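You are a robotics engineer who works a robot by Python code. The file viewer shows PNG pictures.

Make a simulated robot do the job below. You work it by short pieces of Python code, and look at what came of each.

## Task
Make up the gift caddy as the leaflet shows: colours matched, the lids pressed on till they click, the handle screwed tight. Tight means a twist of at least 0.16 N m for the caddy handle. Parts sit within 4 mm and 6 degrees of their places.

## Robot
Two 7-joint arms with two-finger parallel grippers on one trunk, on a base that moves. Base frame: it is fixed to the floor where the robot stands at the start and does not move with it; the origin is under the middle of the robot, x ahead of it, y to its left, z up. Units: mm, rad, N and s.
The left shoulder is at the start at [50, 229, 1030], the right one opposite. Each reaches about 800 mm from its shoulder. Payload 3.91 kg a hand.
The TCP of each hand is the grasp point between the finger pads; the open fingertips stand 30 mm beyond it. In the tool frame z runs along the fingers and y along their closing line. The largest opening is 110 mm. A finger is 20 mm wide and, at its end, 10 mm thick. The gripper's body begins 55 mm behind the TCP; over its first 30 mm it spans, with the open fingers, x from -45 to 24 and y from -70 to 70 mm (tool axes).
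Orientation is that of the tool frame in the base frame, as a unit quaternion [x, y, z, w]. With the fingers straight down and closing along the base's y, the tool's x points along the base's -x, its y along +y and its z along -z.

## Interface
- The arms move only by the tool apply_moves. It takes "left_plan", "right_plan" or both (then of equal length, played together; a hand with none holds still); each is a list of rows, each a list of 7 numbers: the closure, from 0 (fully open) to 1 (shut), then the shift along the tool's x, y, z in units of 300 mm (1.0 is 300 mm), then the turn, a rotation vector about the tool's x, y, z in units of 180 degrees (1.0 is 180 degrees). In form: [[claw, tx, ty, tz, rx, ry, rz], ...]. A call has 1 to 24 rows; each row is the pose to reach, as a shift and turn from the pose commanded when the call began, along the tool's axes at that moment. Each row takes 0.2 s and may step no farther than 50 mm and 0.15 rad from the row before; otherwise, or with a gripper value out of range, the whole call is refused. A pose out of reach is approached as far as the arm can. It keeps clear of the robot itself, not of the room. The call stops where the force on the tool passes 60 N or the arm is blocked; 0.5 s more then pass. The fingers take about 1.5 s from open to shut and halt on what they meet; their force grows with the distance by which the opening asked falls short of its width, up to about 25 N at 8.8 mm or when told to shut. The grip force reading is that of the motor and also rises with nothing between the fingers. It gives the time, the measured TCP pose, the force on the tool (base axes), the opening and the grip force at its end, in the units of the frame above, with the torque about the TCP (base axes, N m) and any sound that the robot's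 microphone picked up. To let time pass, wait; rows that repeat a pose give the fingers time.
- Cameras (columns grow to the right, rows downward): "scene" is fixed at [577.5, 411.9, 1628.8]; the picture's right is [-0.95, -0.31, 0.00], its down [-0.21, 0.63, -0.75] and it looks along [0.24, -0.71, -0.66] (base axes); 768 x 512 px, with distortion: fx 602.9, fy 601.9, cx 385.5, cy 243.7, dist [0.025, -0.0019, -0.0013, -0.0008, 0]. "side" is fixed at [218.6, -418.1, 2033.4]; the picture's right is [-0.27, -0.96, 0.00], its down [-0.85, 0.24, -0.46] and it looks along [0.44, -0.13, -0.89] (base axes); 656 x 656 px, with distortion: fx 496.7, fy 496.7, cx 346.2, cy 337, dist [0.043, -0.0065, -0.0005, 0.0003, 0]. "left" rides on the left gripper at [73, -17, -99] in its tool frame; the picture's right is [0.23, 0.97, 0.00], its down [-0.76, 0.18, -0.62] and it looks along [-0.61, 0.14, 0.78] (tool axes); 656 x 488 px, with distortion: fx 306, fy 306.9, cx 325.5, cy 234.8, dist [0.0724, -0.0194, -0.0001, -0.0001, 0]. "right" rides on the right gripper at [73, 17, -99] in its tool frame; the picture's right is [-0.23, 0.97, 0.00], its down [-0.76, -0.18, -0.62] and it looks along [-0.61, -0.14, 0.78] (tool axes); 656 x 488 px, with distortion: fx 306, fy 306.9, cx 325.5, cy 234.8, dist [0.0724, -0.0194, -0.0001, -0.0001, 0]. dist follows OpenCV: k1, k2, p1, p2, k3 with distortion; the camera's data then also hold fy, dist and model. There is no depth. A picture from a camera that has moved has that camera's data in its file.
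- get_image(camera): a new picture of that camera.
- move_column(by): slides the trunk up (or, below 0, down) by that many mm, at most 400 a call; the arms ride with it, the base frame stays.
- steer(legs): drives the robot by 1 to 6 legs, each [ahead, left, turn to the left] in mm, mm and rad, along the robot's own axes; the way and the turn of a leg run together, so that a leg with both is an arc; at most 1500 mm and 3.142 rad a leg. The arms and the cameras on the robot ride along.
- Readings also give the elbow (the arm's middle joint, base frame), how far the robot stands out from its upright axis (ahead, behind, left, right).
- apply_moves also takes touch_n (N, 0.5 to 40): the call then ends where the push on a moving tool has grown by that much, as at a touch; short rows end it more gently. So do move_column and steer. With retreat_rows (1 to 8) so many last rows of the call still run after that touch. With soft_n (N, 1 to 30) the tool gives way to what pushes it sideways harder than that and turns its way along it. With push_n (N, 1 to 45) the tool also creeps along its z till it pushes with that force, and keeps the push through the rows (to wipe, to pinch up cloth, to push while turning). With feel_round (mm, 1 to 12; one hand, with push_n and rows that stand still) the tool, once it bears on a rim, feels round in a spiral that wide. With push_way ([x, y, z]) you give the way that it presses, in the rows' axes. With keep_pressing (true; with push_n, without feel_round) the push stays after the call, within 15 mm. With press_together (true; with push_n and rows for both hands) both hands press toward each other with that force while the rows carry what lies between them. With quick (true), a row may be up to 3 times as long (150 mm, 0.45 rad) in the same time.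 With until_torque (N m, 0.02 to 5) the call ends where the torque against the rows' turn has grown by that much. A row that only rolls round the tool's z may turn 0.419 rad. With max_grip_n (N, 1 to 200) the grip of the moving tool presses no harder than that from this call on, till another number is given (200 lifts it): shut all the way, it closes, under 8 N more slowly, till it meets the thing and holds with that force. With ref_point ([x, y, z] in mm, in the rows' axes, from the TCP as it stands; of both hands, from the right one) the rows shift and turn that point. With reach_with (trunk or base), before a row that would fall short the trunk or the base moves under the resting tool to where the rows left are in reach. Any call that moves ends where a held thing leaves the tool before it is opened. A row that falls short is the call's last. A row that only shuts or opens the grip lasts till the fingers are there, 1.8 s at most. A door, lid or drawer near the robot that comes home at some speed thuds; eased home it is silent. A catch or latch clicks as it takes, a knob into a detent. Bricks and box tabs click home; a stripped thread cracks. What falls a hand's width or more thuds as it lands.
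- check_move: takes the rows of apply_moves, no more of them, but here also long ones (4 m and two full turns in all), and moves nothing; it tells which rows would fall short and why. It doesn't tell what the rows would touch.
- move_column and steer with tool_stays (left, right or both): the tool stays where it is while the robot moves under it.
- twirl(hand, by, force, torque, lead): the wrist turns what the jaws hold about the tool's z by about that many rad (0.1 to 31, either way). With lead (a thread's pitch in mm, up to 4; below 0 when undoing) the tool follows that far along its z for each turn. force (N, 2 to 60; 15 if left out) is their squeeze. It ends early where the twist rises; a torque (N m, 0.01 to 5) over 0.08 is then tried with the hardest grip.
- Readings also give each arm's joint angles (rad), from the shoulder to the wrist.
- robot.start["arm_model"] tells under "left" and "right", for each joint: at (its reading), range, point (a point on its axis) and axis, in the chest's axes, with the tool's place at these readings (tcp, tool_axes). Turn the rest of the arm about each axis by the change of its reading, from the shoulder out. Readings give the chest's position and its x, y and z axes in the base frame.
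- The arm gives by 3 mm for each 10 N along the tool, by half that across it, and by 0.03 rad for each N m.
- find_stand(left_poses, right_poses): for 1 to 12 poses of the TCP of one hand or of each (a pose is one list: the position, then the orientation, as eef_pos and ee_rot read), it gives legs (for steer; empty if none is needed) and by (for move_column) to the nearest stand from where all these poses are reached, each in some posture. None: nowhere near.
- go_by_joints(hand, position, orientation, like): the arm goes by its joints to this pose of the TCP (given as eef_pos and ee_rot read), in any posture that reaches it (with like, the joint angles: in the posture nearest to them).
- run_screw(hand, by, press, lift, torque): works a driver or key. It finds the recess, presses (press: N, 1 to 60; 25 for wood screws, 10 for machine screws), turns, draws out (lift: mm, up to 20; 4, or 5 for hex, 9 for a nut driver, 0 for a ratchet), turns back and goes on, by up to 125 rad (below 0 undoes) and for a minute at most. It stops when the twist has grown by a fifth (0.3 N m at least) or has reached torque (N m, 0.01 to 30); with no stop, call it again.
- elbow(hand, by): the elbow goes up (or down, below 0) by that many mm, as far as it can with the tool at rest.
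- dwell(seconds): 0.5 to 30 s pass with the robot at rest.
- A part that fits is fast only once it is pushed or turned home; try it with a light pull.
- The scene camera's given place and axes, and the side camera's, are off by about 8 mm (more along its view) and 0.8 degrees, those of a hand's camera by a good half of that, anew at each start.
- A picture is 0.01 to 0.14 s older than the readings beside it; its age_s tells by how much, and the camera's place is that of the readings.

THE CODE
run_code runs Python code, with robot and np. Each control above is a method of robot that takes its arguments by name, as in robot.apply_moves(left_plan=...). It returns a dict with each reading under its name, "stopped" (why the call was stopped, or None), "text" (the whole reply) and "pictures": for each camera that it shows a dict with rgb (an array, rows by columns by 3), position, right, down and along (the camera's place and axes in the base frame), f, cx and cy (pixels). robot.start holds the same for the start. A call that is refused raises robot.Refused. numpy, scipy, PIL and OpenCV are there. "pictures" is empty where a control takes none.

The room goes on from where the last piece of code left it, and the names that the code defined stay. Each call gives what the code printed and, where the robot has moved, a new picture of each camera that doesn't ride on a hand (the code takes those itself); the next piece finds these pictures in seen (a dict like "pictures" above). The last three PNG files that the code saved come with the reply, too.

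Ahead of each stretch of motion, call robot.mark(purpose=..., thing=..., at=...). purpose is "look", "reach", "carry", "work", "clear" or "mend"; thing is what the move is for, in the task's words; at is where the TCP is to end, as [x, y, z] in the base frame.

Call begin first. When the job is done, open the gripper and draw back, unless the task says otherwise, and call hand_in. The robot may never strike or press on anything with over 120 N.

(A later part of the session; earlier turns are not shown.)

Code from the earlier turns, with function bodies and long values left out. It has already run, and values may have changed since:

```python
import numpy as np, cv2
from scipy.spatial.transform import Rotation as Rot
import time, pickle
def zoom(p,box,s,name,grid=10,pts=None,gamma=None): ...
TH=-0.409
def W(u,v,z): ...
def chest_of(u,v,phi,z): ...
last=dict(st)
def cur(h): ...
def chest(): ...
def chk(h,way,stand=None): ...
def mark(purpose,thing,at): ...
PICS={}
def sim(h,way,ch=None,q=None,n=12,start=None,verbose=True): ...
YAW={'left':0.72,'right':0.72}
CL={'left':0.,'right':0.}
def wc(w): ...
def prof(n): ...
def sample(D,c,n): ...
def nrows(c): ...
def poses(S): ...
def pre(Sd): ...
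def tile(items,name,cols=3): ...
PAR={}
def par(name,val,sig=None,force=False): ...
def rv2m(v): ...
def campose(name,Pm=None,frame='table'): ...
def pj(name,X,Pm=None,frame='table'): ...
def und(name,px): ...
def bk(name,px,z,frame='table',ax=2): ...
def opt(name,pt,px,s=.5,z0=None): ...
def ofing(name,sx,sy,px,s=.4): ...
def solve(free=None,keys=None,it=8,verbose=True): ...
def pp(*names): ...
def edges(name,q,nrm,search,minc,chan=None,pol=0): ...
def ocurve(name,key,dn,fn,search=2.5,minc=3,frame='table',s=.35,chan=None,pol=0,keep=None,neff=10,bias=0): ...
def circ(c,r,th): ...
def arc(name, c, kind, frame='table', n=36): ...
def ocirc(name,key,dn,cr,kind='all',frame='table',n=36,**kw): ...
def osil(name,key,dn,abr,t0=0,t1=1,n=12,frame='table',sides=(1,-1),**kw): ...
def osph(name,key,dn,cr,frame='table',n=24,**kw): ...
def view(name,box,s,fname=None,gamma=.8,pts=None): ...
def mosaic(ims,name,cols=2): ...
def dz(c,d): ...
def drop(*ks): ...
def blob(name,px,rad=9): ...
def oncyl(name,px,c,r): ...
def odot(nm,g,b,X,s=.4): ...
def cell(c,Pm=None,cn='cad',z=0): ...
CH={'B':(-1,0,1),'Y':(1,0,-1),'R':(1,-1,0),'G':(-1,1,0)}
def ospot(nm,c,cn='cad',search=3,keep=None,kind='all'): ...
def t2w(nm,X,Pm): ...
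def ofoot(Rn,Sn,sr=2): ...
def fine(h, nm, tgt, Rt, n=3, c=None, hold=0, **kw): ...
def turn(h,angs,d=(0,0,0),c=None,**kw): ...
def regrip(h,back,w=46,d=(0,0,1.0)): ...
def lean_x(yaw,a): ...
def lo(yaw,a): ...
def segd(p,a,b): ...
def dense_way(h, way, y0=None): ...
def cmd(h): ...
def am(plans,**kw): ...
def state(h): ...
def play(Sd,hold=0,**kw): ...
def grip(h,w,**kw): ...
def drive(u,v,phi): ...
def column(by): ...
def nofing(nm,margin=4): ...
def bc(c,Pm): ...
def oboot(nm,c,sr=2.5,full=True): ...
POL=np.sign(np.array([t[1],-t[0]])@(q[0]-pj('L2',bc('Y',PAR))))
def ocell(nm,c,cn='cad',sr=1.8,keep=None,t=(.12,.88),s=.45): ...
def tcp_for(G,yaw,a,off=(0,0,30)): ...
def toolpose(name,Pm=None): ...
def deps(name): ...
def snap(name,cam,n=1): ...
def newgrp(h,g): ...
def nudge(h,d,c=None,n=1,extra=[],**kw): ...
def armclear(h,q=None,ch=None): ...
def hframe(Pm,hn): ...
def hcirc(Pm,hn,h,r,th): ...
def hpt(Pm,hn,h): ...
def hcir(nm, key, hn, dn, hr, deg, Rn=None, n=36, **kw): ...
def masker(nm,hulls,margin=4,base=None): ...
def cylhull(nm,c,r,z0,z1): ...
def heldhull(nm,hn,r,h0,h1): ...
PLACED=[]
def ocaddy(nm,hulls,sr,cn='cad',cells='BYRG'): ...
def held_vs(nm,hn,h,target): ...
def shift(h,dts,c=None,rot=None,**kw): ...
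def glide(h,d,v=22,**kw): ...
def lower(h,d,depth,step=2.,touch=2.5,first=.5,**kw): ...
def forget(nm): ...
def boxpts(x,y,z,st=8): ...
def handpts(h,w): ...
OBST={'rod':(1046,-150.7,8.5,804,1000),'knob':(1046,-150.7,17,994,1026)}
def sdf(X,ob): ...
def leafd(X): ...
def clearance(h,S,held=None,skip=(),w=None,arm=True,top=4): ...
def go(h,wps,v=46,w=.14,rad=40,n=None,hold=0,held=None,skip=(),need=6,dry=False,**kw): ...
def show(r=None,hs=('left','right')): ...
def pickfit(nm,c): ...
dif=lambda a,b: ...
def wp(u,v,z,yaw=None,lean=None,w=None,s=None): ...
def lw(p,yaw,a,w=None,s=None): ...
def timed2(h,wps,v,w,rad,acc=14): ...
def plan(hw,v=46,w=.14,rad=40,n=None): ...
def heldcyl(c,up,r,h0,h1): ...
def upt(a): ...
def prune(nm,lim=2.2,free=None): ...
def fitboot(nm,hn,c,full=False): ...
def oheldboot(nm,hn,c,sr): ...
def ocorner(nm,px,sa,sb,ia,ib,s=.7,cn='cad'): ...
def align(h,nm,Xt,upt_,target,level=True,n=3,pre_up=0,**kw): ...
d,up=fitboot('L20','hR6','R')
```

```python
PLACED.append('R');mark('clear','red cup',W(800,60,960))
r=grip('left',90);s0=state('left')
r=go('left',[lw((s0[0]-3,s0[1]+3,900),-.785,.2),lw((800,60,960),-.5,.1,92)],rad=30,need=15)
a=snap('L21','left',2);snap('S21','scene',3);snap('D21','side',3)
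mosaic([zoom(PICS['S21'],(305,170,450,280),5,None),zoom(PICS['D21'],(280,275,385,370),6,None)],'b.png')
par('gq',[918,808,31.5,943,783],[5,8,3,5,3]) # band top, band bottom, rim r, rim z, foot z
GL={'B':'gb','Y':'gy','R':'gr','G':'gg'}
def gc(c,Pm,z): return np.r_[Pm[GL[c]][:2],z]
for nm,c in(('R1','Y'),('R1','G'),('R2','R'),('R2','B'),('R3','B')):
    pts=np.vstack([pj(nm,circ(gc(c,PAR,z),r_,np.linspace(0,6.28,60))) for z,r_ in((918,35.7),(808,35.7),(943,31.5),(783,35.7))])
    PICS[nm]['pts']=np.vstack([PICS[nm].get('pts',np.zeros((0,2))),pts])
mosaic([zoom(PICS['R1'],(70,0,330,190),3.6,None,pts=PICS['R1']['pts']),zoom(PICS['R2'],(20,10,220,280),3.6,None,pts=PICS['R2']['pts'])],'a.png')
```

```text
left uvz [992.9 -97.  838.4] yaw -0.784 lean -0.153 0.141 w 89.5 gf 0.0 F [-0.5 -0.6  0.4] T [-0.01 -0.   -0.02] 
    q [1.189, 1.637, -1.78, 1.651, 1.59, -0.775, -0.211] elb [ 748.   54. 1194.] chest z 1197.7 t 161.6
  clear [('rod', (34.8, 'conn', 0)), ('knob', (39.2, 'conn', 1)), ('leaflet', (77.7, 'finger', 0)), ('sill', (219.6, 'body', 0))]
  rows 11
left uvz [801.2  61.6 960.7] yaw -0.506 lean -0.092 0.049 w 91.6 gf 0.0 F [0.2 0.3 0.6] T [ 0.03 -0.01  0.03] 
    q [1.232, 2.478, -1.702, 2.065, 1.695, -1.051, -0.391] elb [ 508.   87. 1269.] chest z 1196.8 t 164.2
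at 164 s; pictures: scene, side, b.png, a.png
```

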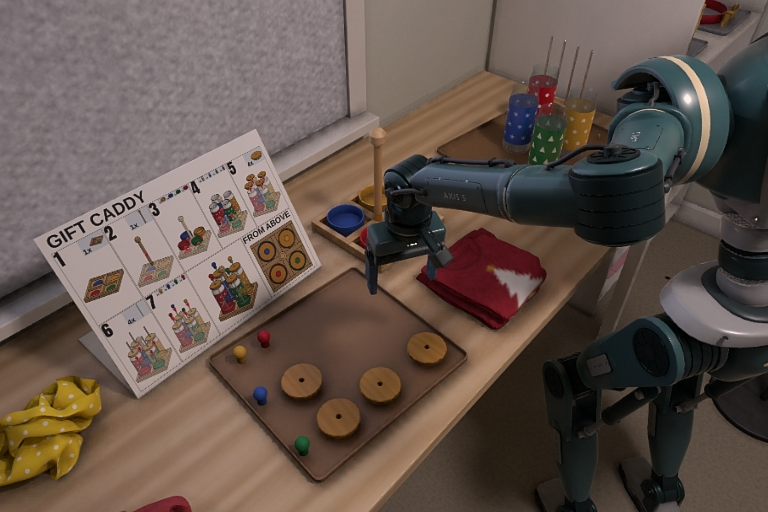

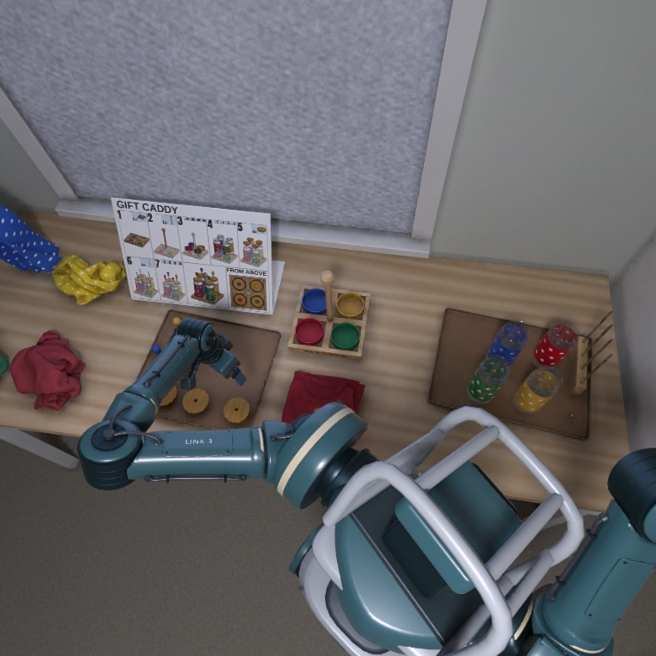

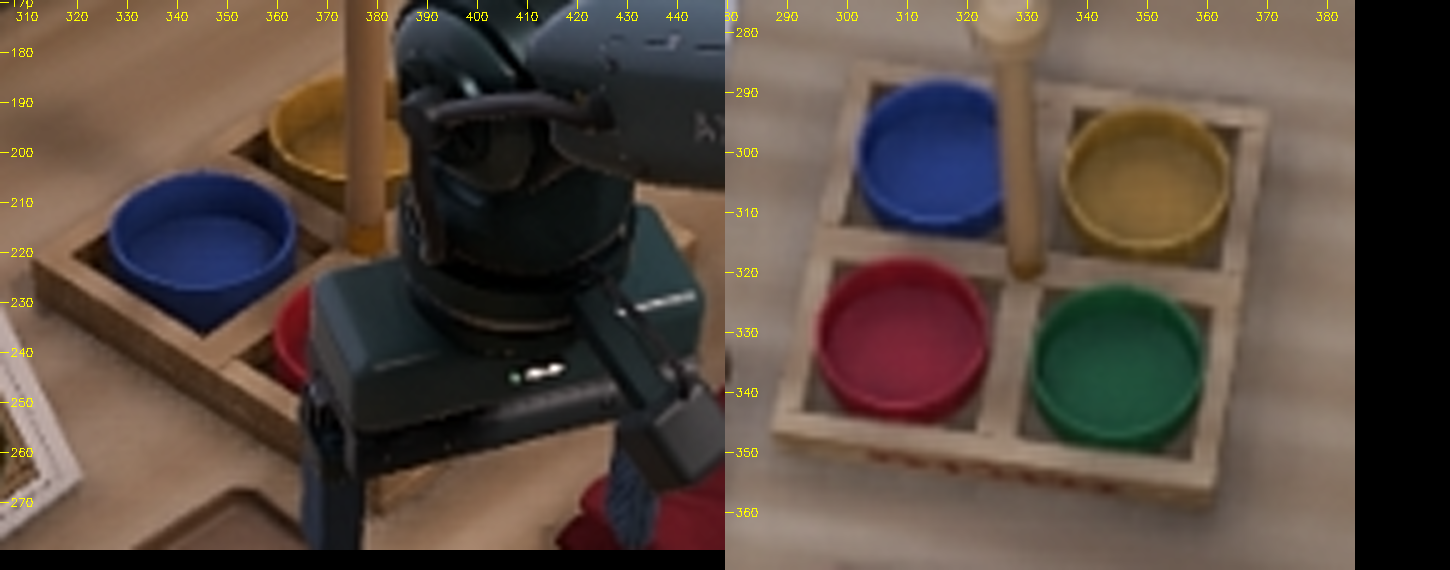

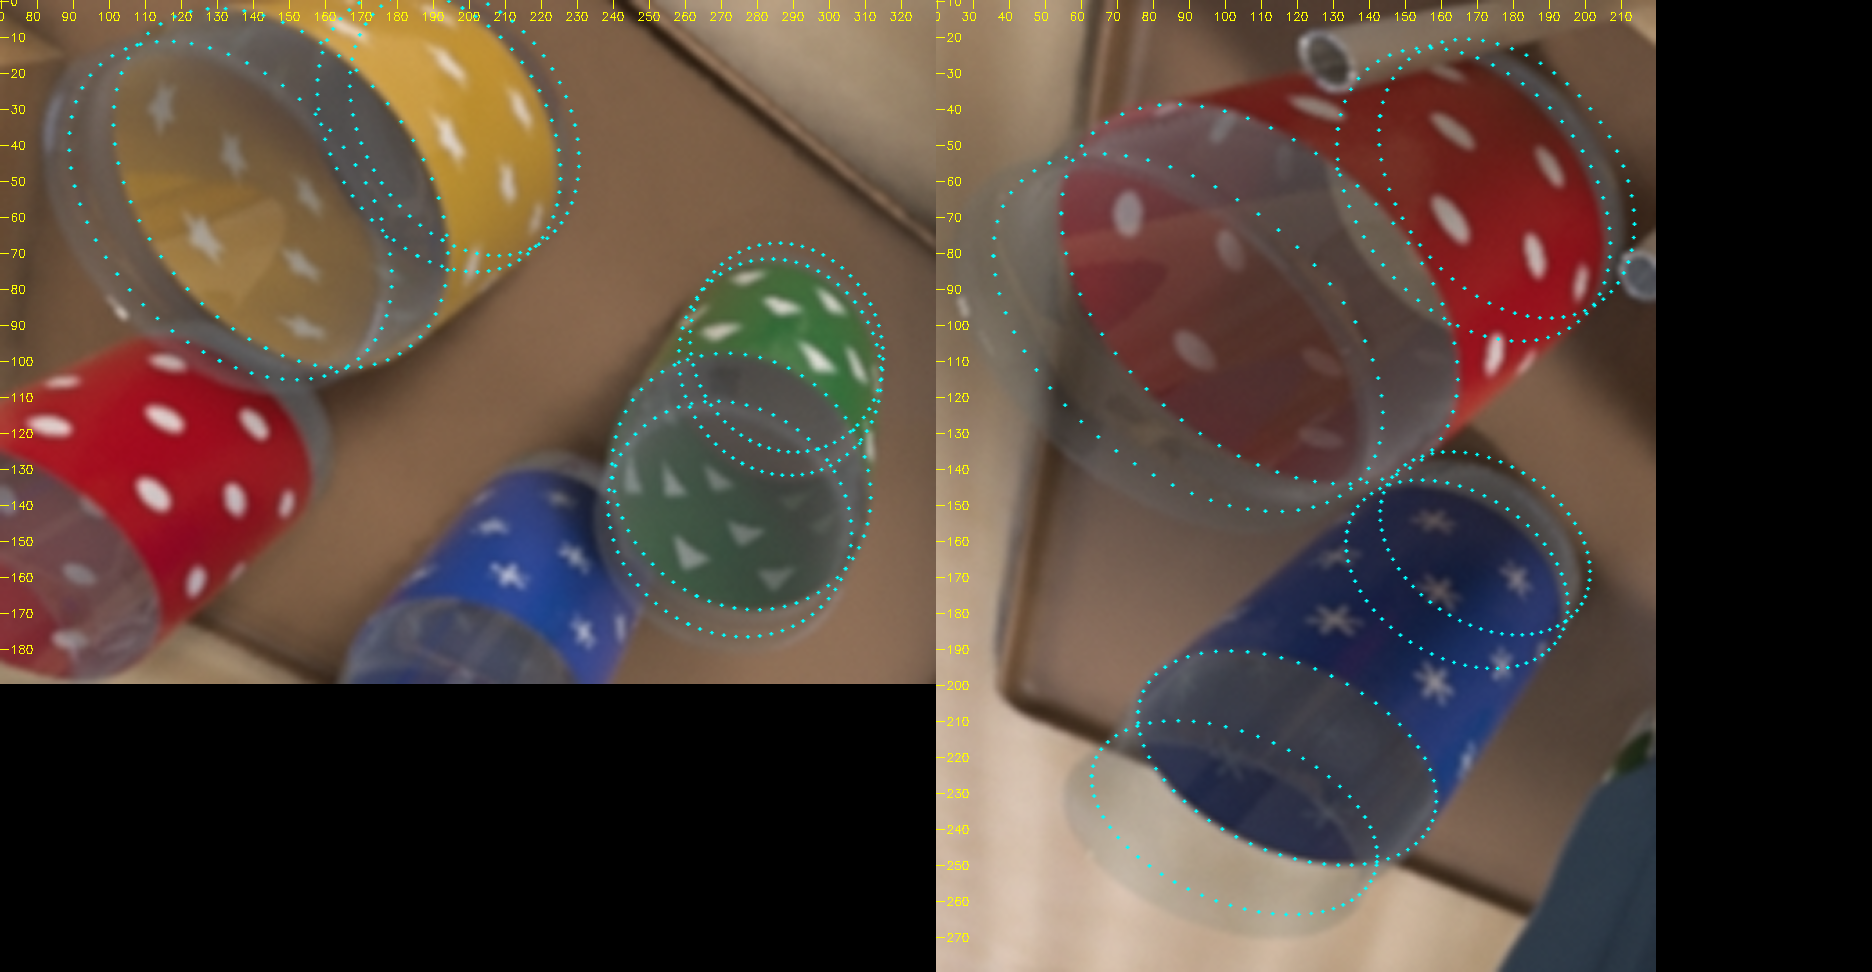

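```python
par('gq',[918,812,32.5,948,790],[5,8,3,5,8],True)
for it in range(3):
    sr=(3,2,2)[it]
    for nm,c in(('R1','Y'),('R1','G'),('R1','R'),('R2','R'),('R2','B'),('R3','B')):
        g_=GL[c]
        ocirc(nm,'gt'+c,[g_,'gs','gq'],lambda Pm,c=c:(gc(c,Pm,Pm['gq'][0]),Pm['gs'][0]),(-60,60),search=sr,minc=3,chan=CH[c])
        ocirc(nm,'gb'+c,[g_,'gs','gq'],lambda Pm,c=c:(gc(c,Pm,Pm['gq'][1]),Pm['gs'][0]),(-50,50),search=sr,minc=3,chan=CH[c])
    for nm,c in(('R1','R'),('R2','R'),('R2','B'),('R3','B')):
        ocirc(nm,'gr'+c,[GL[c],'gq'],lambda Pm,c=c:(gc(c,Pm,Pm['gq'][3]),Pm['gq'][2]),(110,250),search=sr,minc=1.5,chan=(1,1,1),pol=POL*-1*-1 if False else 0,s=.6)
    for nm,c in(('R3','B'),('R3','Y'),('R2','B'),('R2','Y')):
        ocirc(nm,'gf'+c,[GL[c],'gq','gs'],lambda Pm,c=c:(gc(c,Pm,Pm['gq'][4]),Pm['gs'][0]),(-40,40),search=sr,minc=1.5,chan=(0,0,1),s=.6)
    solve(free=['gq'],verbose=it==2)
t0=time.time();solve();print(time.time()-t0)
pp('gq','gs','gb','gg','gy','gr','cad','cam_right','cam_left')
mosaic([view('R3',(0,130,300,330),3.3),view('R2',(20,10,220,280),3.3)],'a.png')
for n_,a,b in[('sill1',(379.5,117.5),(430,240))]:
    par(n_,bk('S0',a,850));opt('S0',n_,a,1);opt('D0',n_,b,1)
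solve(free=['sill1'],verbose=False);pp('sill1');print(bk('D0',(610,277),778),bk('R5',[(540,200),(530,265)],778))
SR=(398,-190,.8,1195);AG=.12
def cyc_test(h,stand,wy):
    ch=chest_of(*stand);c0,Rm0=chest();M=ch[1]@Rm0.T;p0,Ra=cur(h);start=(ch[0]+M@(p0-c0),Rot.from_matrix(M)*Ra)
    way=dense_way(h,wy,YAW[h]+stand[2]-(last['robot x, y, heading'][2]-TH));print(chk(h,way,stand)['text'][:220]);sim(h,way,ch,start=start)
cyc_test('right',SR,[(995,-626,1020,2.4,AG),(995,-626,920,2.4,AG),(1090,-300,975,2.4,AG),(1131,-151,975,3.14,AG),(1096,-101,975,3.6,AG),(1096,-101,932,3.6,AG),(1096,-101,1100,3.6,AG)])
cyc_test('right',SR,[(1011,-748,1020,4.7,AG),(1011,-748,920,4.7,AG),(1011,-600,975,4.7,AG),(890,-250,975,5.5,AG),(930,-70,975,5.5,AG),(996,-101,932,5.5,AG),(996,-101,1050,5.5,AG)])
```

```text
rms 1.29 worst [(('R3', 'grB'), np.float64(2.9)), (('R1', 'gtG'), np.float64(2.6)), (('R3', 'gfB'), np.float64(2.4)), (('R2', 'grR'), np.float64(1.8)), (('R1', 'grR'), np.float64(1.6)), (('R1', 'gbG'), np.float64(1.4))]
rms 0.68 worst [(('R5', 'f0'), np.float64(2.7)), (('R1', 'gtG'), np.float64(2.6)), (('R3', 'grB'), np.float64(2.5)), (('R3', 'gfB'), np.float64(2.2)), (('R2', 'knob'), np.float64(2.0)), (('L5', 'wG11'), np.float64(1.9))]
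16.15290069580078
gq [917.72 813.45  32.41 950.49 792.67] +- [0.55 0.64 0.32 0.64 0.71]
gs [ 35.87 834.   865.46 896.95] +- [0.11 0.61 0.59 0.57]
gb [ 994.68 -625.45  918.59] +- [0.36 0.35 2.4 ]
gg [ 890.33 -576.97  918.57] +- [0.3  0.35 2.38]
gy [ 879.19 -695.74  917.69] +- [0.34 0.34 2.38]
gr [1011.92 -747.45  917.09] +- [0.38 0.36 2.4 ]
cad [1045.91 -150.91  791.18   -5.68] +- [0.21 0.2  0.51 0.72]
cam_right [-2.52  0.24  4.55 -0.87 -0.77  2.19] +- [0.12 0.25 0.42 0.72 0.65 0.62]
cam_left [-0.62  2.85 -0.19 -3.66 -4.89 -7.79] +- [0.16 0.26 0.42 0.77 0.83 0.64]
sill1 [1283.04 -412.68  852.56] +- [4.83 3.15 4.66]
[1315.29889411 -954.69851467  778.        ] [[1312.01979961 -504.52053042  778.        ]
 [1320.0807285  -656.26778217  778.        ]]
every row is in reach
[ 995. -626. 1020.] [ 2.67  0.92  1.71  1.18  0.4   1.15 -0.15] err 0.0 elb [ 839. -437. 1346.]
[ 995. -626.  920.] [ 2.55  1.12  1.9   1.14  0.36  0.98 -0.12] err 0.0 elb [ 853. -462. 1290.]
[1090. -300.  975.] [2.21 0.51 2.47 1.3  0.43 0.98 0.48] err 0.0 elb [ 868. -269. 1340.]
[1131. -151.  975.] [1.87 0.33 2.57 0.77 0.51 1.29 0.1 ] err 0.0 elb [ 873. -189. 1265.]
[1096. -101.  975.] [ 1.91  0.17  2.57  0.91  0.51  1.23 -0.27] err 0.0 elb [ 846. -148. 1281.]
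[1096. -101.  932.] [ 1.82  0.18  2.57  0.87  0.56  1.18 -0.28] err 0.0 elb [ 851. -145. 1252.]
[1096. -101. 1100.] [ 2.1   0.14  2.47  0.85  0.48  1.47 -0.26] err 0.0 elb [ 827. -158. 1335.]
right hand would fall short: row 6, 7, 8 (row 6: joint 2, 7 at its end (1 is at the shoulder); short by 186.0 mm and 0.017 rad; another posture of the arm reaches the last pose; with reach_with the robot looks for a plac
[1011. -748. 1020.] [ 2.97  1.48  1.42  0.13  0.22  1.59 -1.05] err 0.2 elb [ 819. -531. 1203.]
[1011. -748. 1020.] [ 2.97  1.54  0.48  0.03  1.18  1.54 -2.36] err 19.0 elb [ 807. -542. 1198.]
[1011. -748.  920.] [ 2.97  1.71  2.51  0.03 -0.86  1.36 -2.31] err 19.1 elb [ 821. -522. 1140.]
[1011. -600.  975.] [ 2.64  0.87  1.9   1.4   0.2   0.74 -2.25] err 46.8 elb [ 842. -419. 1355.]
[ 890. -250.  975.] [ 2.49  0.01  2.57  2.29  0.78  0.31 -2.78] err 0.0 elb [ 748. -180. 1431.]
[930. -70. 975.] [ 2.2  -0.4   2.57  1.78  0.88  0.78 -2.34] err 6.5 elb [ 688.  -61. 1352.]
[ 996. -101.  932.] [ 2.03 -0.22  2.51  1.61  0.87  0.73 -2.4 ] err 2.1 elb [ 752.  -73. 1317.]
[ 996. -101. 1050.] [ 2.25 -0.29  2.41  1.63  0.75  0.98 -2.36] err 0.0 elb [ 711.  -86. 1373.]
at 164 s; pictures: scene, side, a.png
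```

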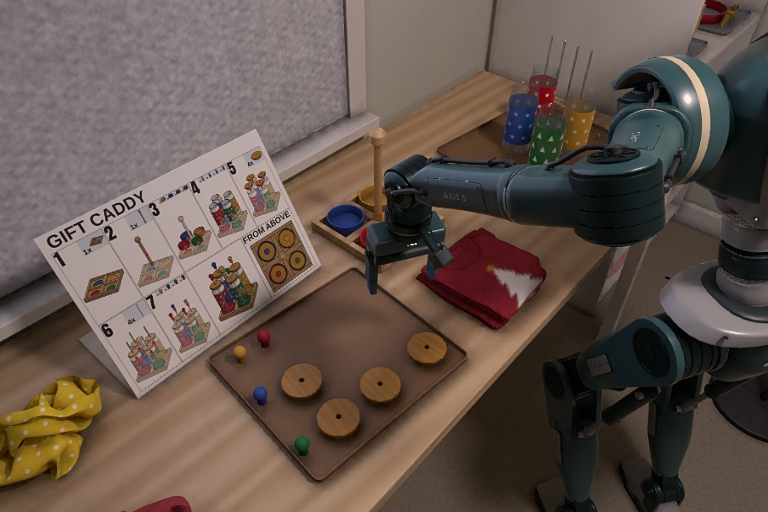

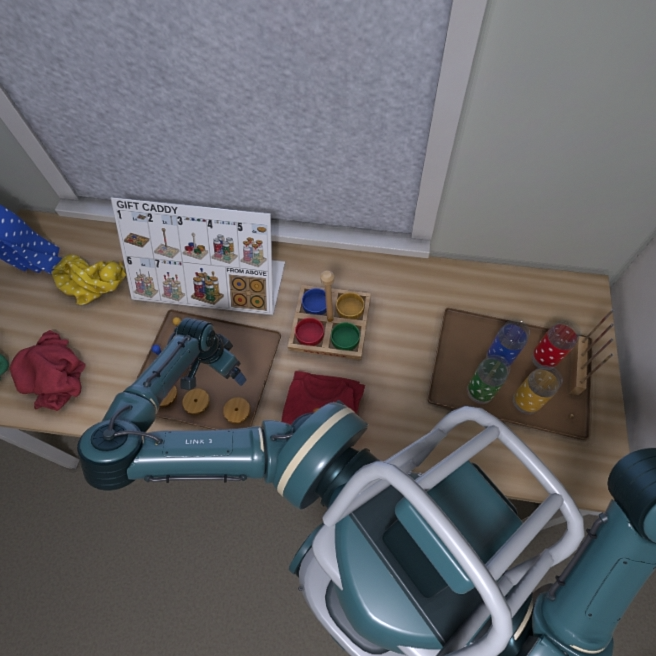

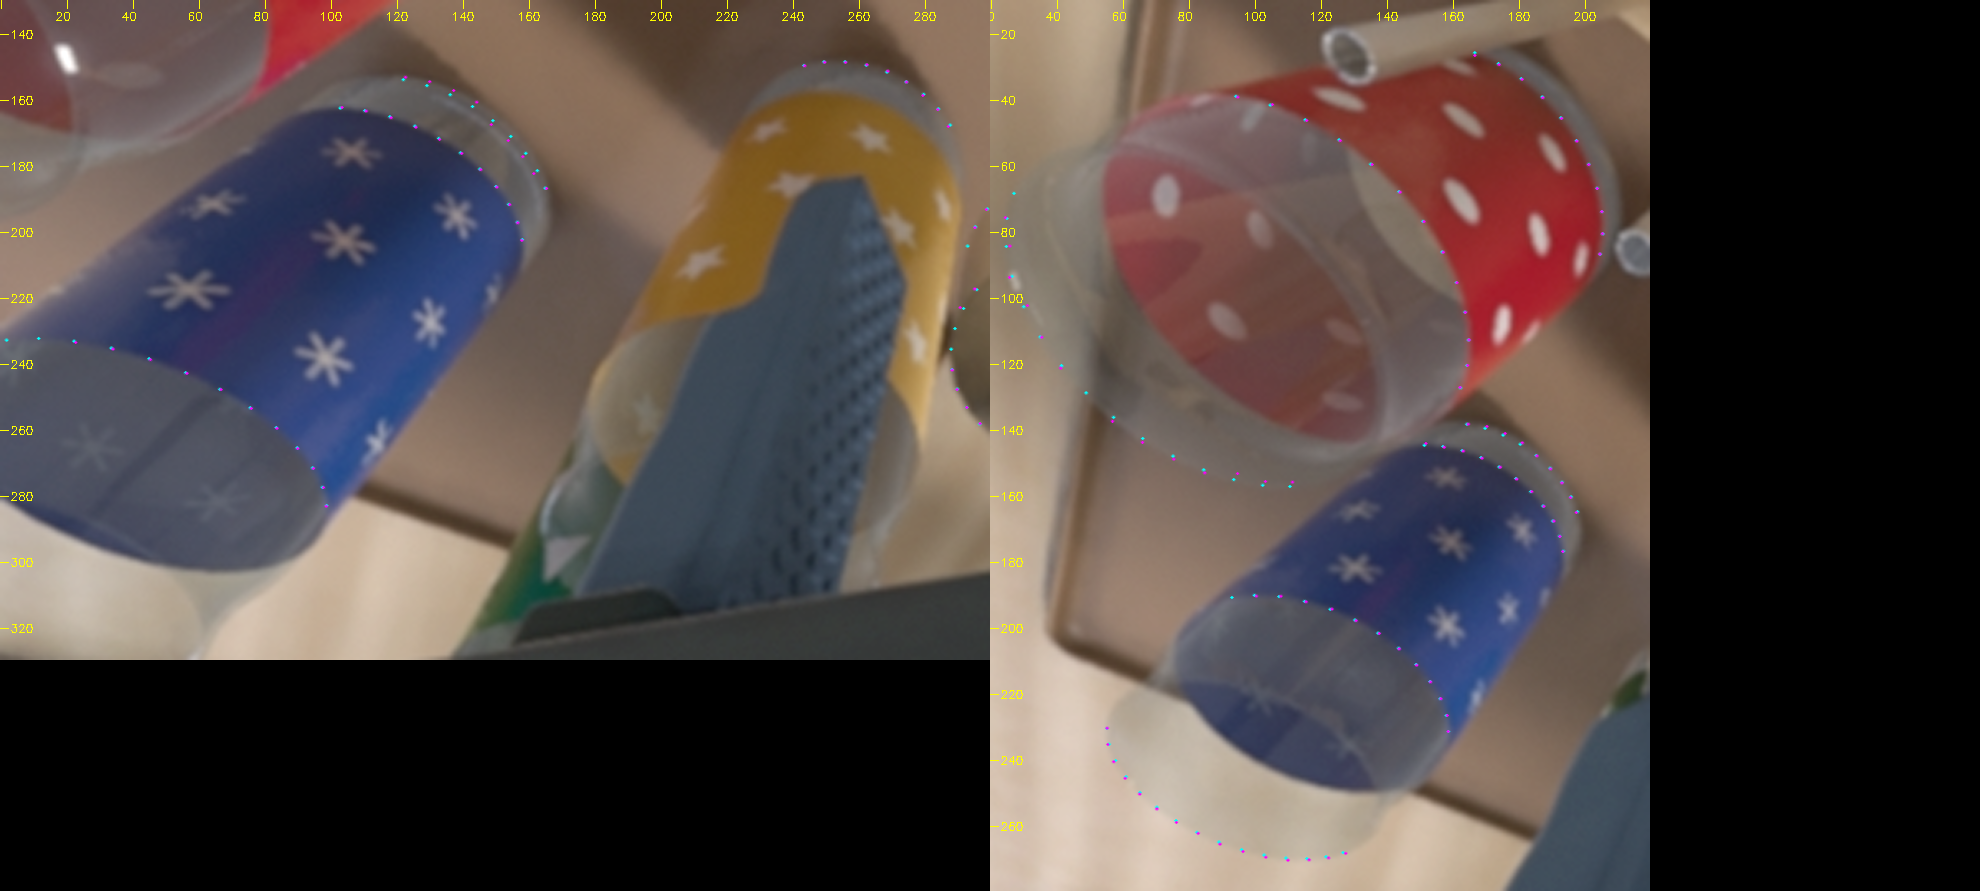

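```python
mark('reach','blue glass',W(995,-626,1010))
r=drive(396,-195,.82)
assert not r['stopped']
for c in 'BYRG': OBST['gl'+c]=(*PAR[GL[c]][:2],36,783,951)
for k in('s1','s2','s3','s4'): OBST[k]=(*PAR[k][:2],4,783,1001)
def gtcp(c2,zt,yaw,a=AG): return tcp_for(np.r_[c2[:2],zt-12],yaw,a,(0,0,12))
tg_=gtcp(PAR['gb'],922,2.4)
r=go('right',[lw((975,-560,1070),2.4,AG),lw(dz(tg_,85),2.4,AG,100,s=25)],rad=60,need=15)
newgrp('right','gR20');a=snap('R20','right',2)
zoom(a,(100,0,560,300),3,'a.png',pts=np.vstack([pj('R20',circ(gc('B',PAR,z),r_,np.linspace(0,6.28,40))) for z,r_ in((917.7,35.9),(813.5,35.9),(950.5,32.4))]))
```

```text
left uvz [ 22.1 247.7 960.5] yaw 0.923 lean -0.059 -0.080 w 91.6 gf 0.1 F [0.2 0.1 0.6] T [ 0.01 -0.05  0.  ] 
    q [1.232, 2.477, -1.702, 2.065, 1.695, -1.052, -0.389] elb [ -43.  -39. 1271.] chest z 1196.4 t 168.2
right uvz [ 929.3 -209.2 1113.1] yaw 2.114 lean 0.007 0.002 w 99.8 gf 0.0 F [-0.3  0.1 -0.9] T [ 0.01  0.01 -0.03] 
    q [2.515, -0.269, 2.203, 2.004, 0.754, 1.068, 0.668] elb [ 674. -127. 1437.] chest z 1196.4 t 168.2
  clear [('glB', (28.9, 'tip', 13)), ('glY', (47.1, 'tip', 13)), ('glR', (58.8, 'tip', 13)), ('glG', (63.6, 'tip', 12))]
  rows 14
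right uvz [ 997.2 -625.3 1005.5] yaw 2.398 lean 0.087 -0.088 w 99.8 gf 0.1 F [ 0.1 -0.8  0.4] T [ 0.   -0.01 -0.04] 
    q [2.641, 0.974, 1.655, 1.176, 0.485, 1.152, -0.195] elb [ 852. -430. 1333.] chest z 1196.2 t 171.3
at 171 s; pictures: scene, side, a.png
```

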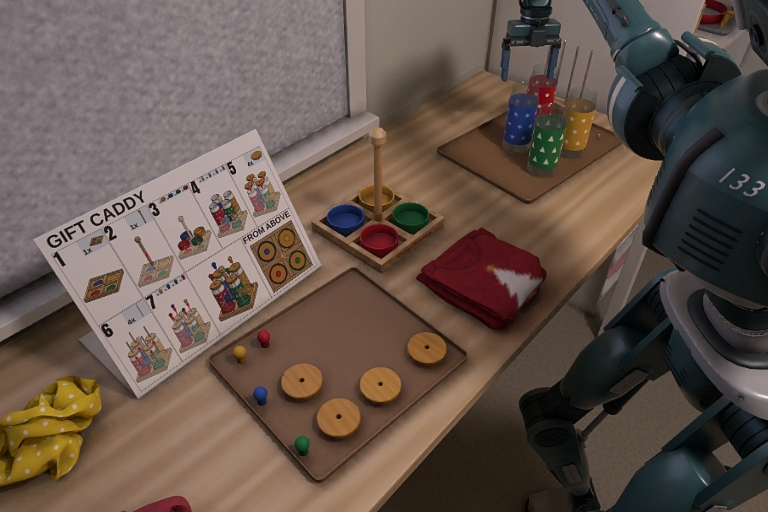

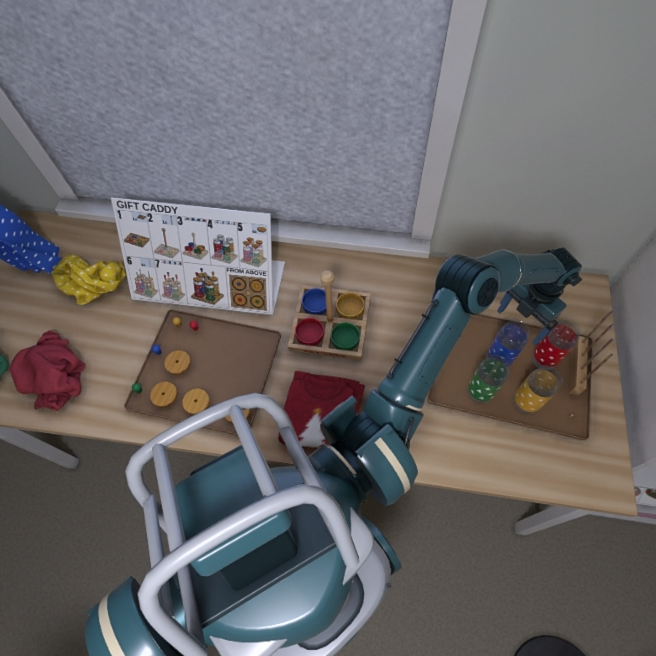

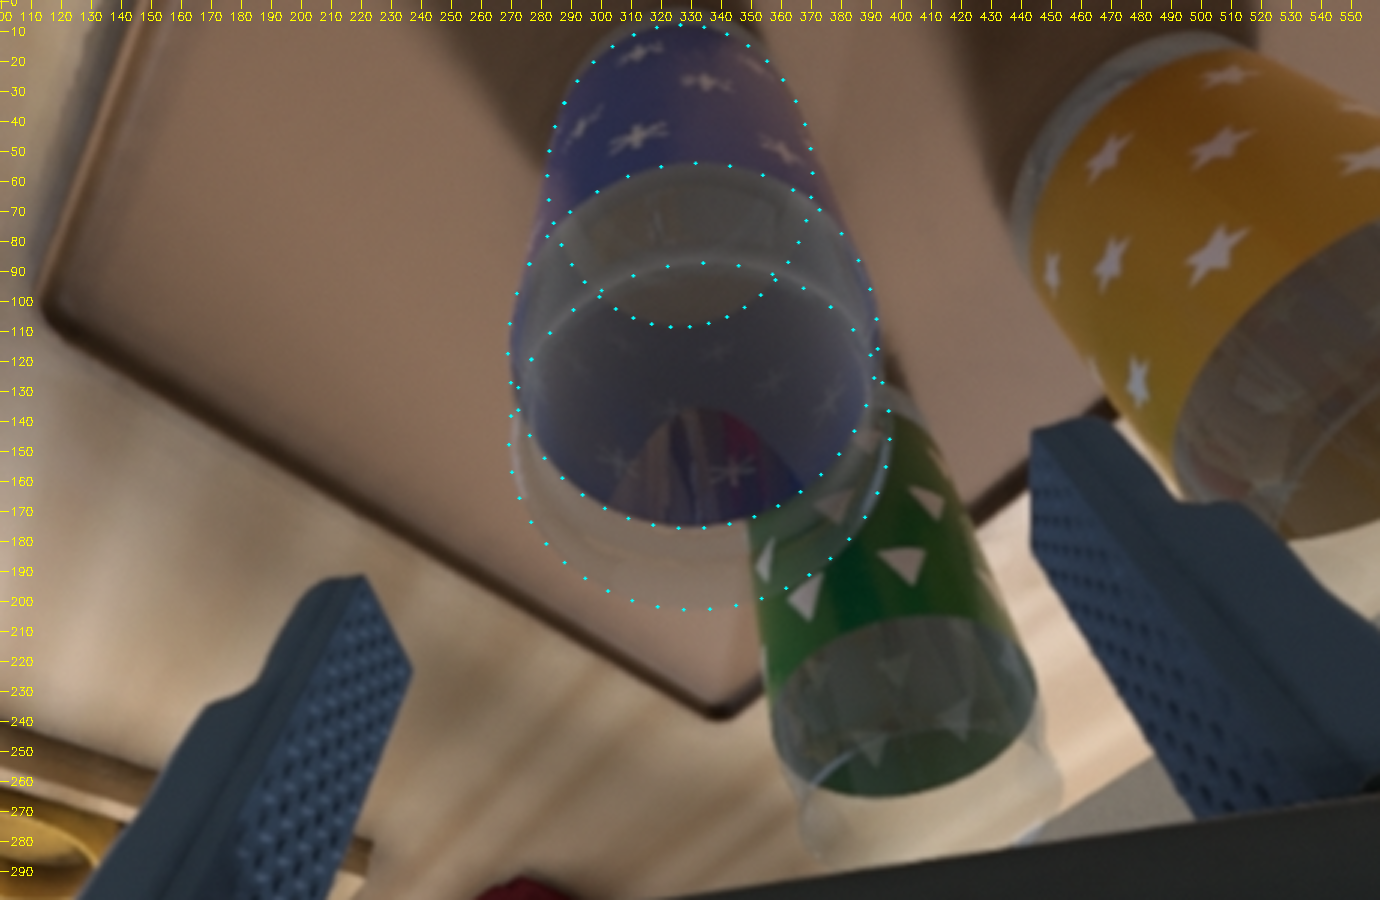

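```python
def oglass(nm,c,sr,extra=[]):
    kp=masker(nm,extra,3,nofing(nm)) if extra else nofing(nm);g_=GL[c]
    ocirc(nm,'gt'+c,[g_,'gs','gq'],lambda Pm:(gc(c,Pm,Pm['gq'][0]),Pm['gs'][0]),(-60,60),search=sr,minc=2,chan=CH[c],keep=kp)
    ocirc(nm,'gT'+c,[g_,'gs','gq'],lambda Pm:(gc(c,Pm,Pm['gq'][0]),Pm['gs'][0]),(120,240),search=sr,minc=2,chan=CH[c],keep=kp,s=.5)
    ocirc(nm,'gb'+c,[g_,'gs','gq'],lambda Pm:(gc(c,Pm,Pm['gq'][1]),Pm['gs'][0]),(-50,50),search=sr,minc=2,chan=CH[c],keep=kp)
    osil(nm,'gs'+c,[g_,'gs','gq'],lambda Pm:(gc(c,Pm,Pm['gq'][1]),gc(c,Pm,Pm['gq'][0]),Pm['gs'][0]),.1,.9,search=sr,minc=2,chan=CH[c],keep=kp,s=.5)
def gfit(nm,cs):
    fr=['pose_'+nm,PICS[nm]['grp']]
    for it in range(3):
        for c in cs: oglass(nm,c,(3.5,2.5,2)[it])
        solve(free=fr,verbose=it==2)
    print(prune(nm,2.5,fr));pp(PICS[nm]['grp'])
def descend_grip(h,nm,tg,v=16,w_mid=None,**kw):
    t,R=toolpose(nm);d=np.array(tg)-t;n=nrows(np.array([0,np.linalg.norm(d)/v]));s=np.cumsum(prof(n));s/=s[-1]
    dts=[np.r_[d[:2]*min(1,2*k),d[2]*k] for k in s];cs=[CL[h]]*n
    if w_mid: cs[-1]=wc(w_mid)
    return shift(h,dts+[dts[-1]]*2,cs+[cs[-1],1.0],**kw)
gfit('R20','BGY')
mark('reach','blue glass',W(*tg_))
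r=descend_grip('right','R20',tg_,w_mid=88)
a=snap('R21','right',1);zoom(a,(100,0,560,300),3,'a.png')
```

```text
rms 1.17 worst [(('R20', 'gsG-'), np.float64(3.1)), (('R20', 'gsB-'), np.float64(1.3)), (('R20', 'gsY+'), np.float64(1.2)), (('R20', 'gtB'), np.float64(1.0)), (('R20', 'gtG'), np.float64(0.9)), (('R20', 'gtY'), np.float64(0.9))]
[('R20', 'gsG-')]
gR20 [ 0.54 -0.01  0.8 ] +- [0.56 0.56 0.57]
right uvz [ 996.8 -626.8  921.6] yaw 2.407 lean 0.090 -0.084 w 71.0 gf 24.9 F [ 0.6 -0.6  0.6] T [-0.01  0.02  0.03] 
    q [2.545, 1.138, 1.82, 1.131, 0.457, 1.002, -0.182] elb [ 863. -454. 1288.] chest z 1196.1 t 173.9
at 174 s; pictures: scene, side, a.png
```

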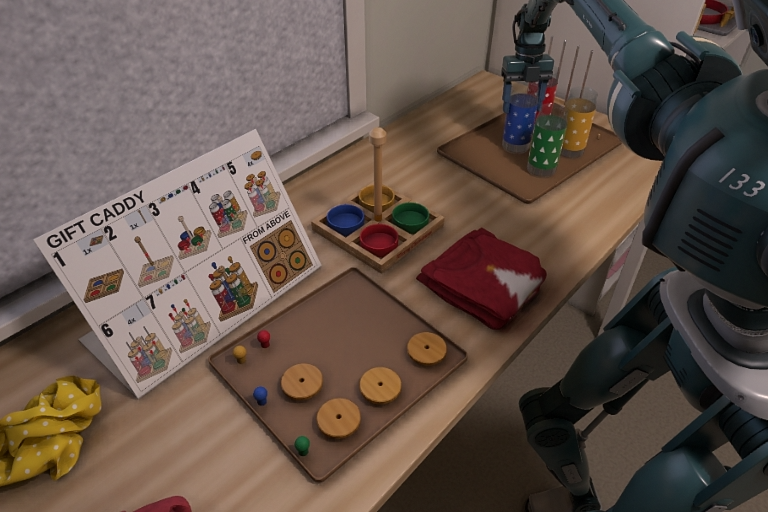

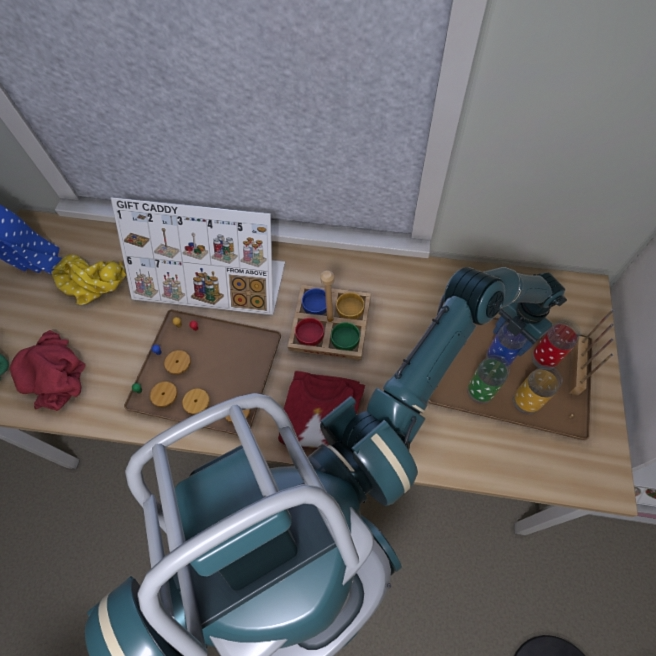

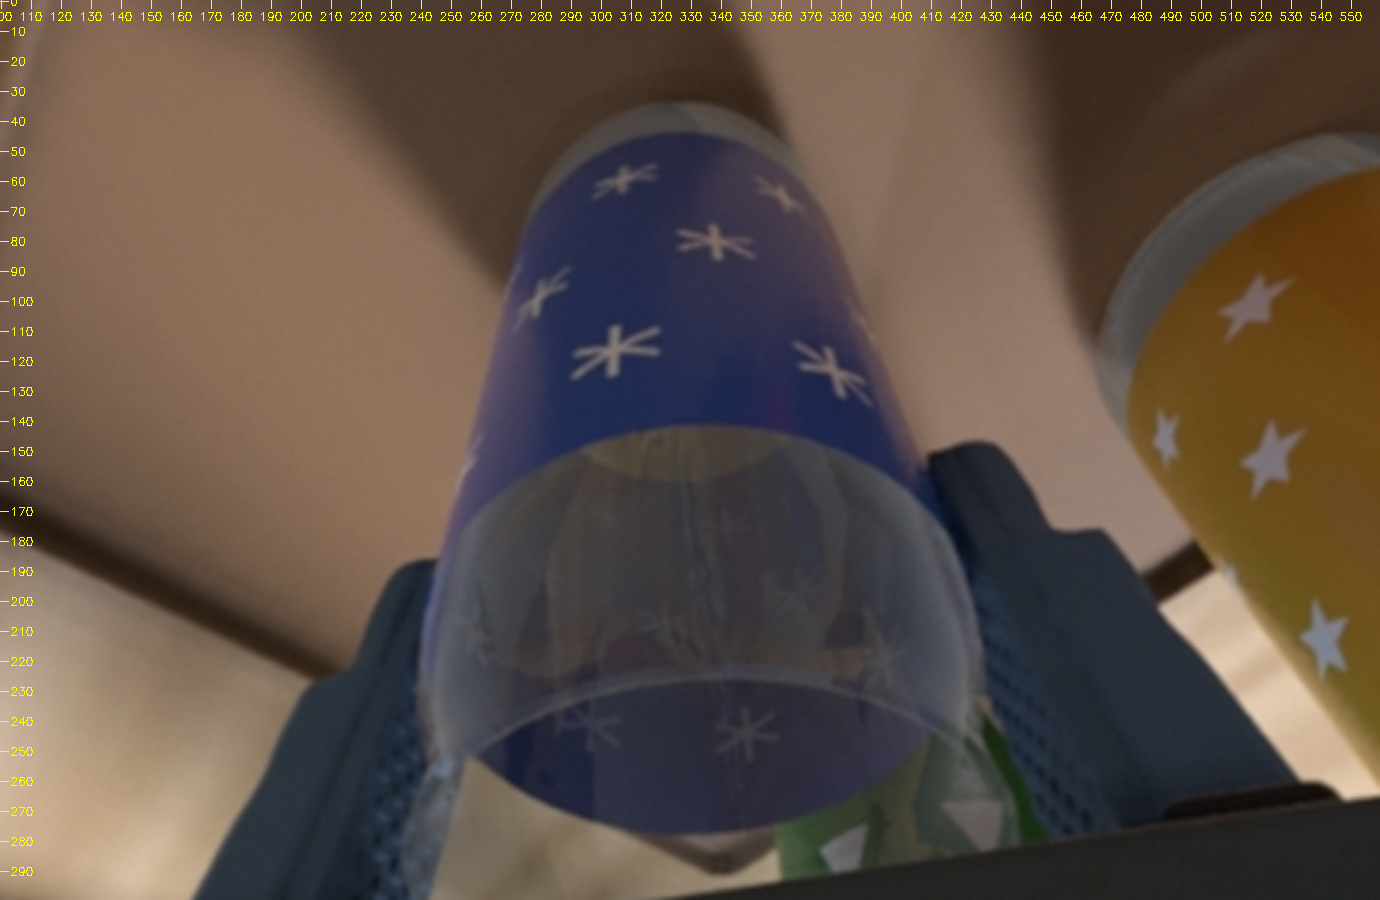

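```python
HG=heldcyl((0,0,12),upt(AG),36,-127,40);del OBST['glB']
def gl_tcp(c2,zbot,yaw): return gtcp(c2,zbot+139,yaw)
yw=3.65;tg_=gl_tcp(cell('B'),823,yw);s0=state('right')
way=[lw(dz(s0[:3],58),2.4,AG),lw((1095,-320,982),2.4,AG),lw((1135,-215,982),2.7,AG,s=35),lw((1135,-135,980),3.35,AG,s=25),lw(dz(tg_,14)+[3,0,0],yw,AG,s=18),lw(tg_,yw,AG,s=8)]
mark('carry','blue glass',W(*dz(tg_,-28)))
r=go('right',way,rad=[25,80,40,22,8],held=HG,need=12,v=42)
newgrp('right','gR22');a=snap('R22','right',2);snap('S22','scene',2)
zoom(a,(100,0,560,300),3,'a.png')
```

```text
clear [('knob', (14.4, 'conn', 22)), ('sill', (23.4, 'cam', 17)), ('rod', (25.9, 'held', 22)), ('glR', (38.7, 'body', 0))]
  rows 23
right uvz [1098.5 -100.   963. ] yaw 3.649 lean 0.101 0.057 w 71.0 gf 25.0 F [-0.2  0.5 -3.1] T [-0.    0.01 -0.03] 
    q [1.768, 0.084, 2.19, 0.913, 0.941, 1.325, -0.471] elb [ 831. -107. 1243.] chest z 1194.7 t 178.9
at 179 s; pictures: scene, side, a.png
```

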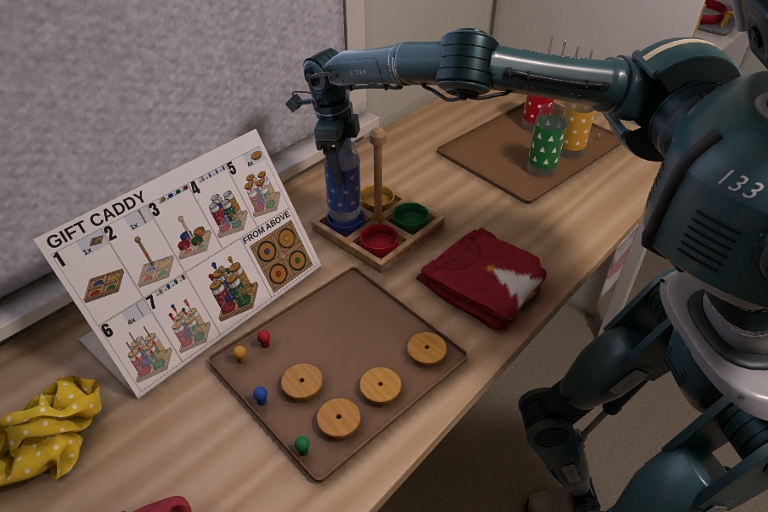

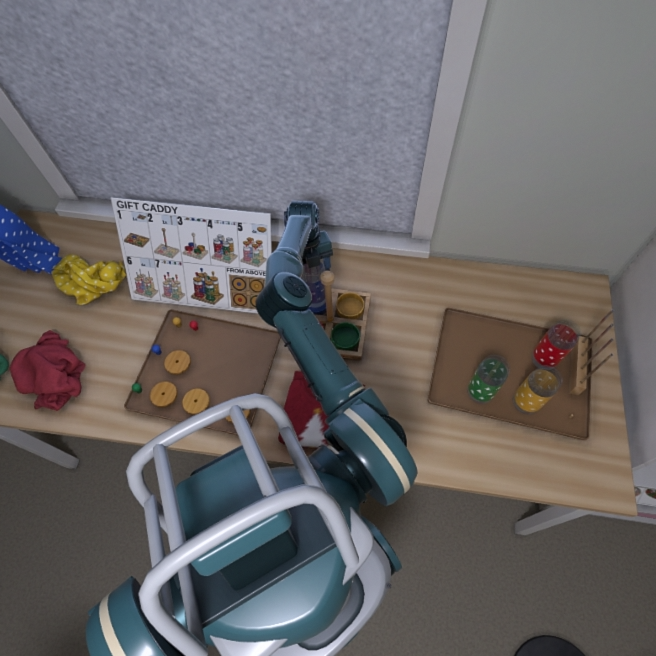

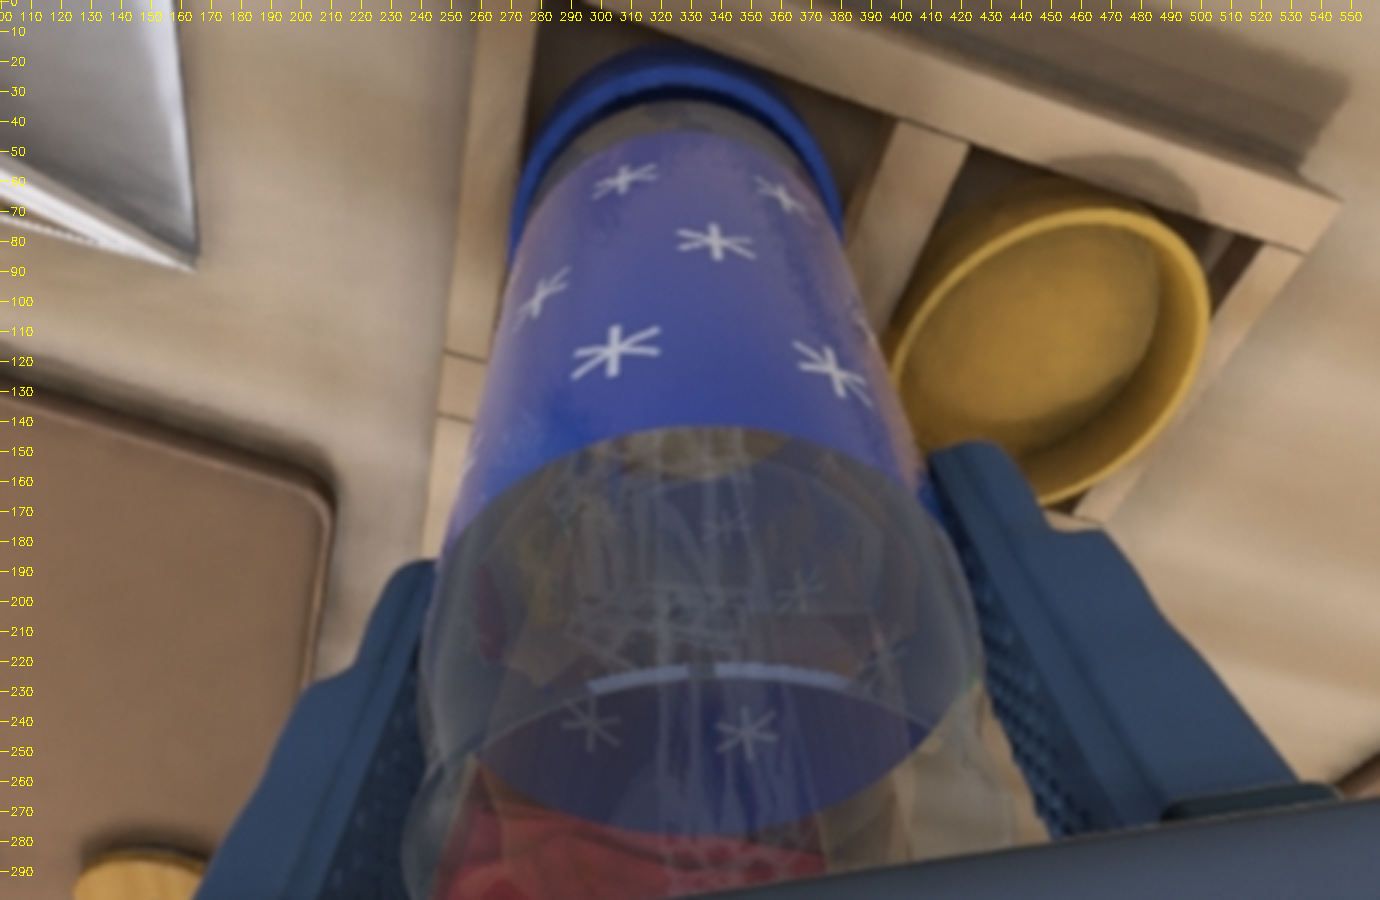

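```python
par('crim',816,1.5)
for c in 'BYRG': par('C'+c,cell(c)[:2],.8)
def cc(c,Pm): return np.r_[Pm['C'+c],Pm['crim']]
def ocup(nm,c,sr,keep,deg=(-75,75),far=False):
    ocirc(nm,'co'+c,['C'+c,'crim','bs'],lambda Pm:(cc(c,Pm),Pm['bs'][0]),deg,search=sr,minc=1.5,keep=keep,chan=(1,1,1),pol=-POL)
    ocirc(nm,'ci'+c,['C'+c,'crim','bs'],lambda Pm:(cc(c,Pm),Pm['bs'][1]),(70,290) if far else deg,search=sr,minc=1.5,keep=keep,chan=(1,1,1),pol=POL)
def oheldglass(nm,hn,c,sr):
    kp=nofing(nm,2);d=['gs','gq']
    hcir(nm,'ht',hn,d,lambda Pm:(0,Pm['gs'][0]),(-55,55),search=sr,minc=2,keep=kp,chan=CH[c])
    hcir(nm,'hT',hn,d,lambda Pm:(0,Pm['gs'][0]),(135,225),search=sr,minc=2,keep=kp,chan=CH[c],s=.6)
    hcir(nm,'hb',hn,d,lambda Pm:(Pm['gq'][1]-Pm['gq'][0],Pm['gs'][0]),(-50,50),search=sr,minc=2,keep=kp,chan=CH[c])
    osil(nm,'hs',[hn]+d,lambda Pm:(hpt(Pm,hn,-104),hpt(Pm,hn,0),Pm['gs'][0]),.25,.85,frame='tool',search=sr,minc=2,keep=kp,s=.6)
GIN=[]
def fitglass(nm,hn,c,cups=True):
    fr=[hn,'pose_'+nm,PICS[nm]['grp']]+(['C'+k for k in 'BYRG']+['crim'] if cups else [])
    for it in range(3):
        sr=(3.5,2.5,2)[it];oheldglass(nm,hn,c,sr)
        hl=[heldhull(nm,hn,36,33,-125)]+[cylhull(nm,PAR['C'+k],36,816,962) for k in GIN]+[cylhull(nm,PAR['cad'],9,804,990)]
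        ocaddy(nm,hl,sr);kp=masker(nm,hl,2.5,nofing(nm))
        for k in 'BYRG':
            if k not in GIN: ocup(nm,k,min(sr,2.5),kp,far=k!=c)
        solve(free=fr,verbose=it==2)
    print(prune(nm,2.5,fr));pp(hn,'C'+c,'crim');d,up=held_vs(nm,hn,-134.7,dz(cc(c,PAR),-22));print('foot-cup floor',d.round(2),'up',up.round(4));return d,up
def newglass(hn): par(hn,np.r_[np.array([0,0,12])+7.7*upt(AG),0,AG*1000],[3,1,3,8,20])
newglass('hgB');d,up=fitglass('R22','hgB','B');pp('gR22')
view('R22',(220,0,560,300),4,'a.png')
```

```text
rms 0.86 worst [(('R22', 'hb'), np.float64(2.1)), (('R22', 'coB'), np.float64(1.2)), (('R22', 'ciB'), np.float64(1.1)), (('R22', 'hT'), np.float64(0.7)), (('R22', 'hs-'), np.float64(0.7)), (('R22', 'hs+'), np.float64(0.6))]
[]
hgB [ -1.45   0.06   3.21  -8.98 122.74] +- [0.06 0.07 0.15 1.34 0.76]
CB [1095.51 -101.27] +- [0.2  0.19]
crim [816.5] +- [1.07]
foot-cup floor [ 2.57  0.41 29.55] up [-0.0106  0.0049  0.9999]
gR22 [-0.36 -0.05  0.02] +- [0.6  0.59 1.08]
at 179 s; pictures: a.png
```

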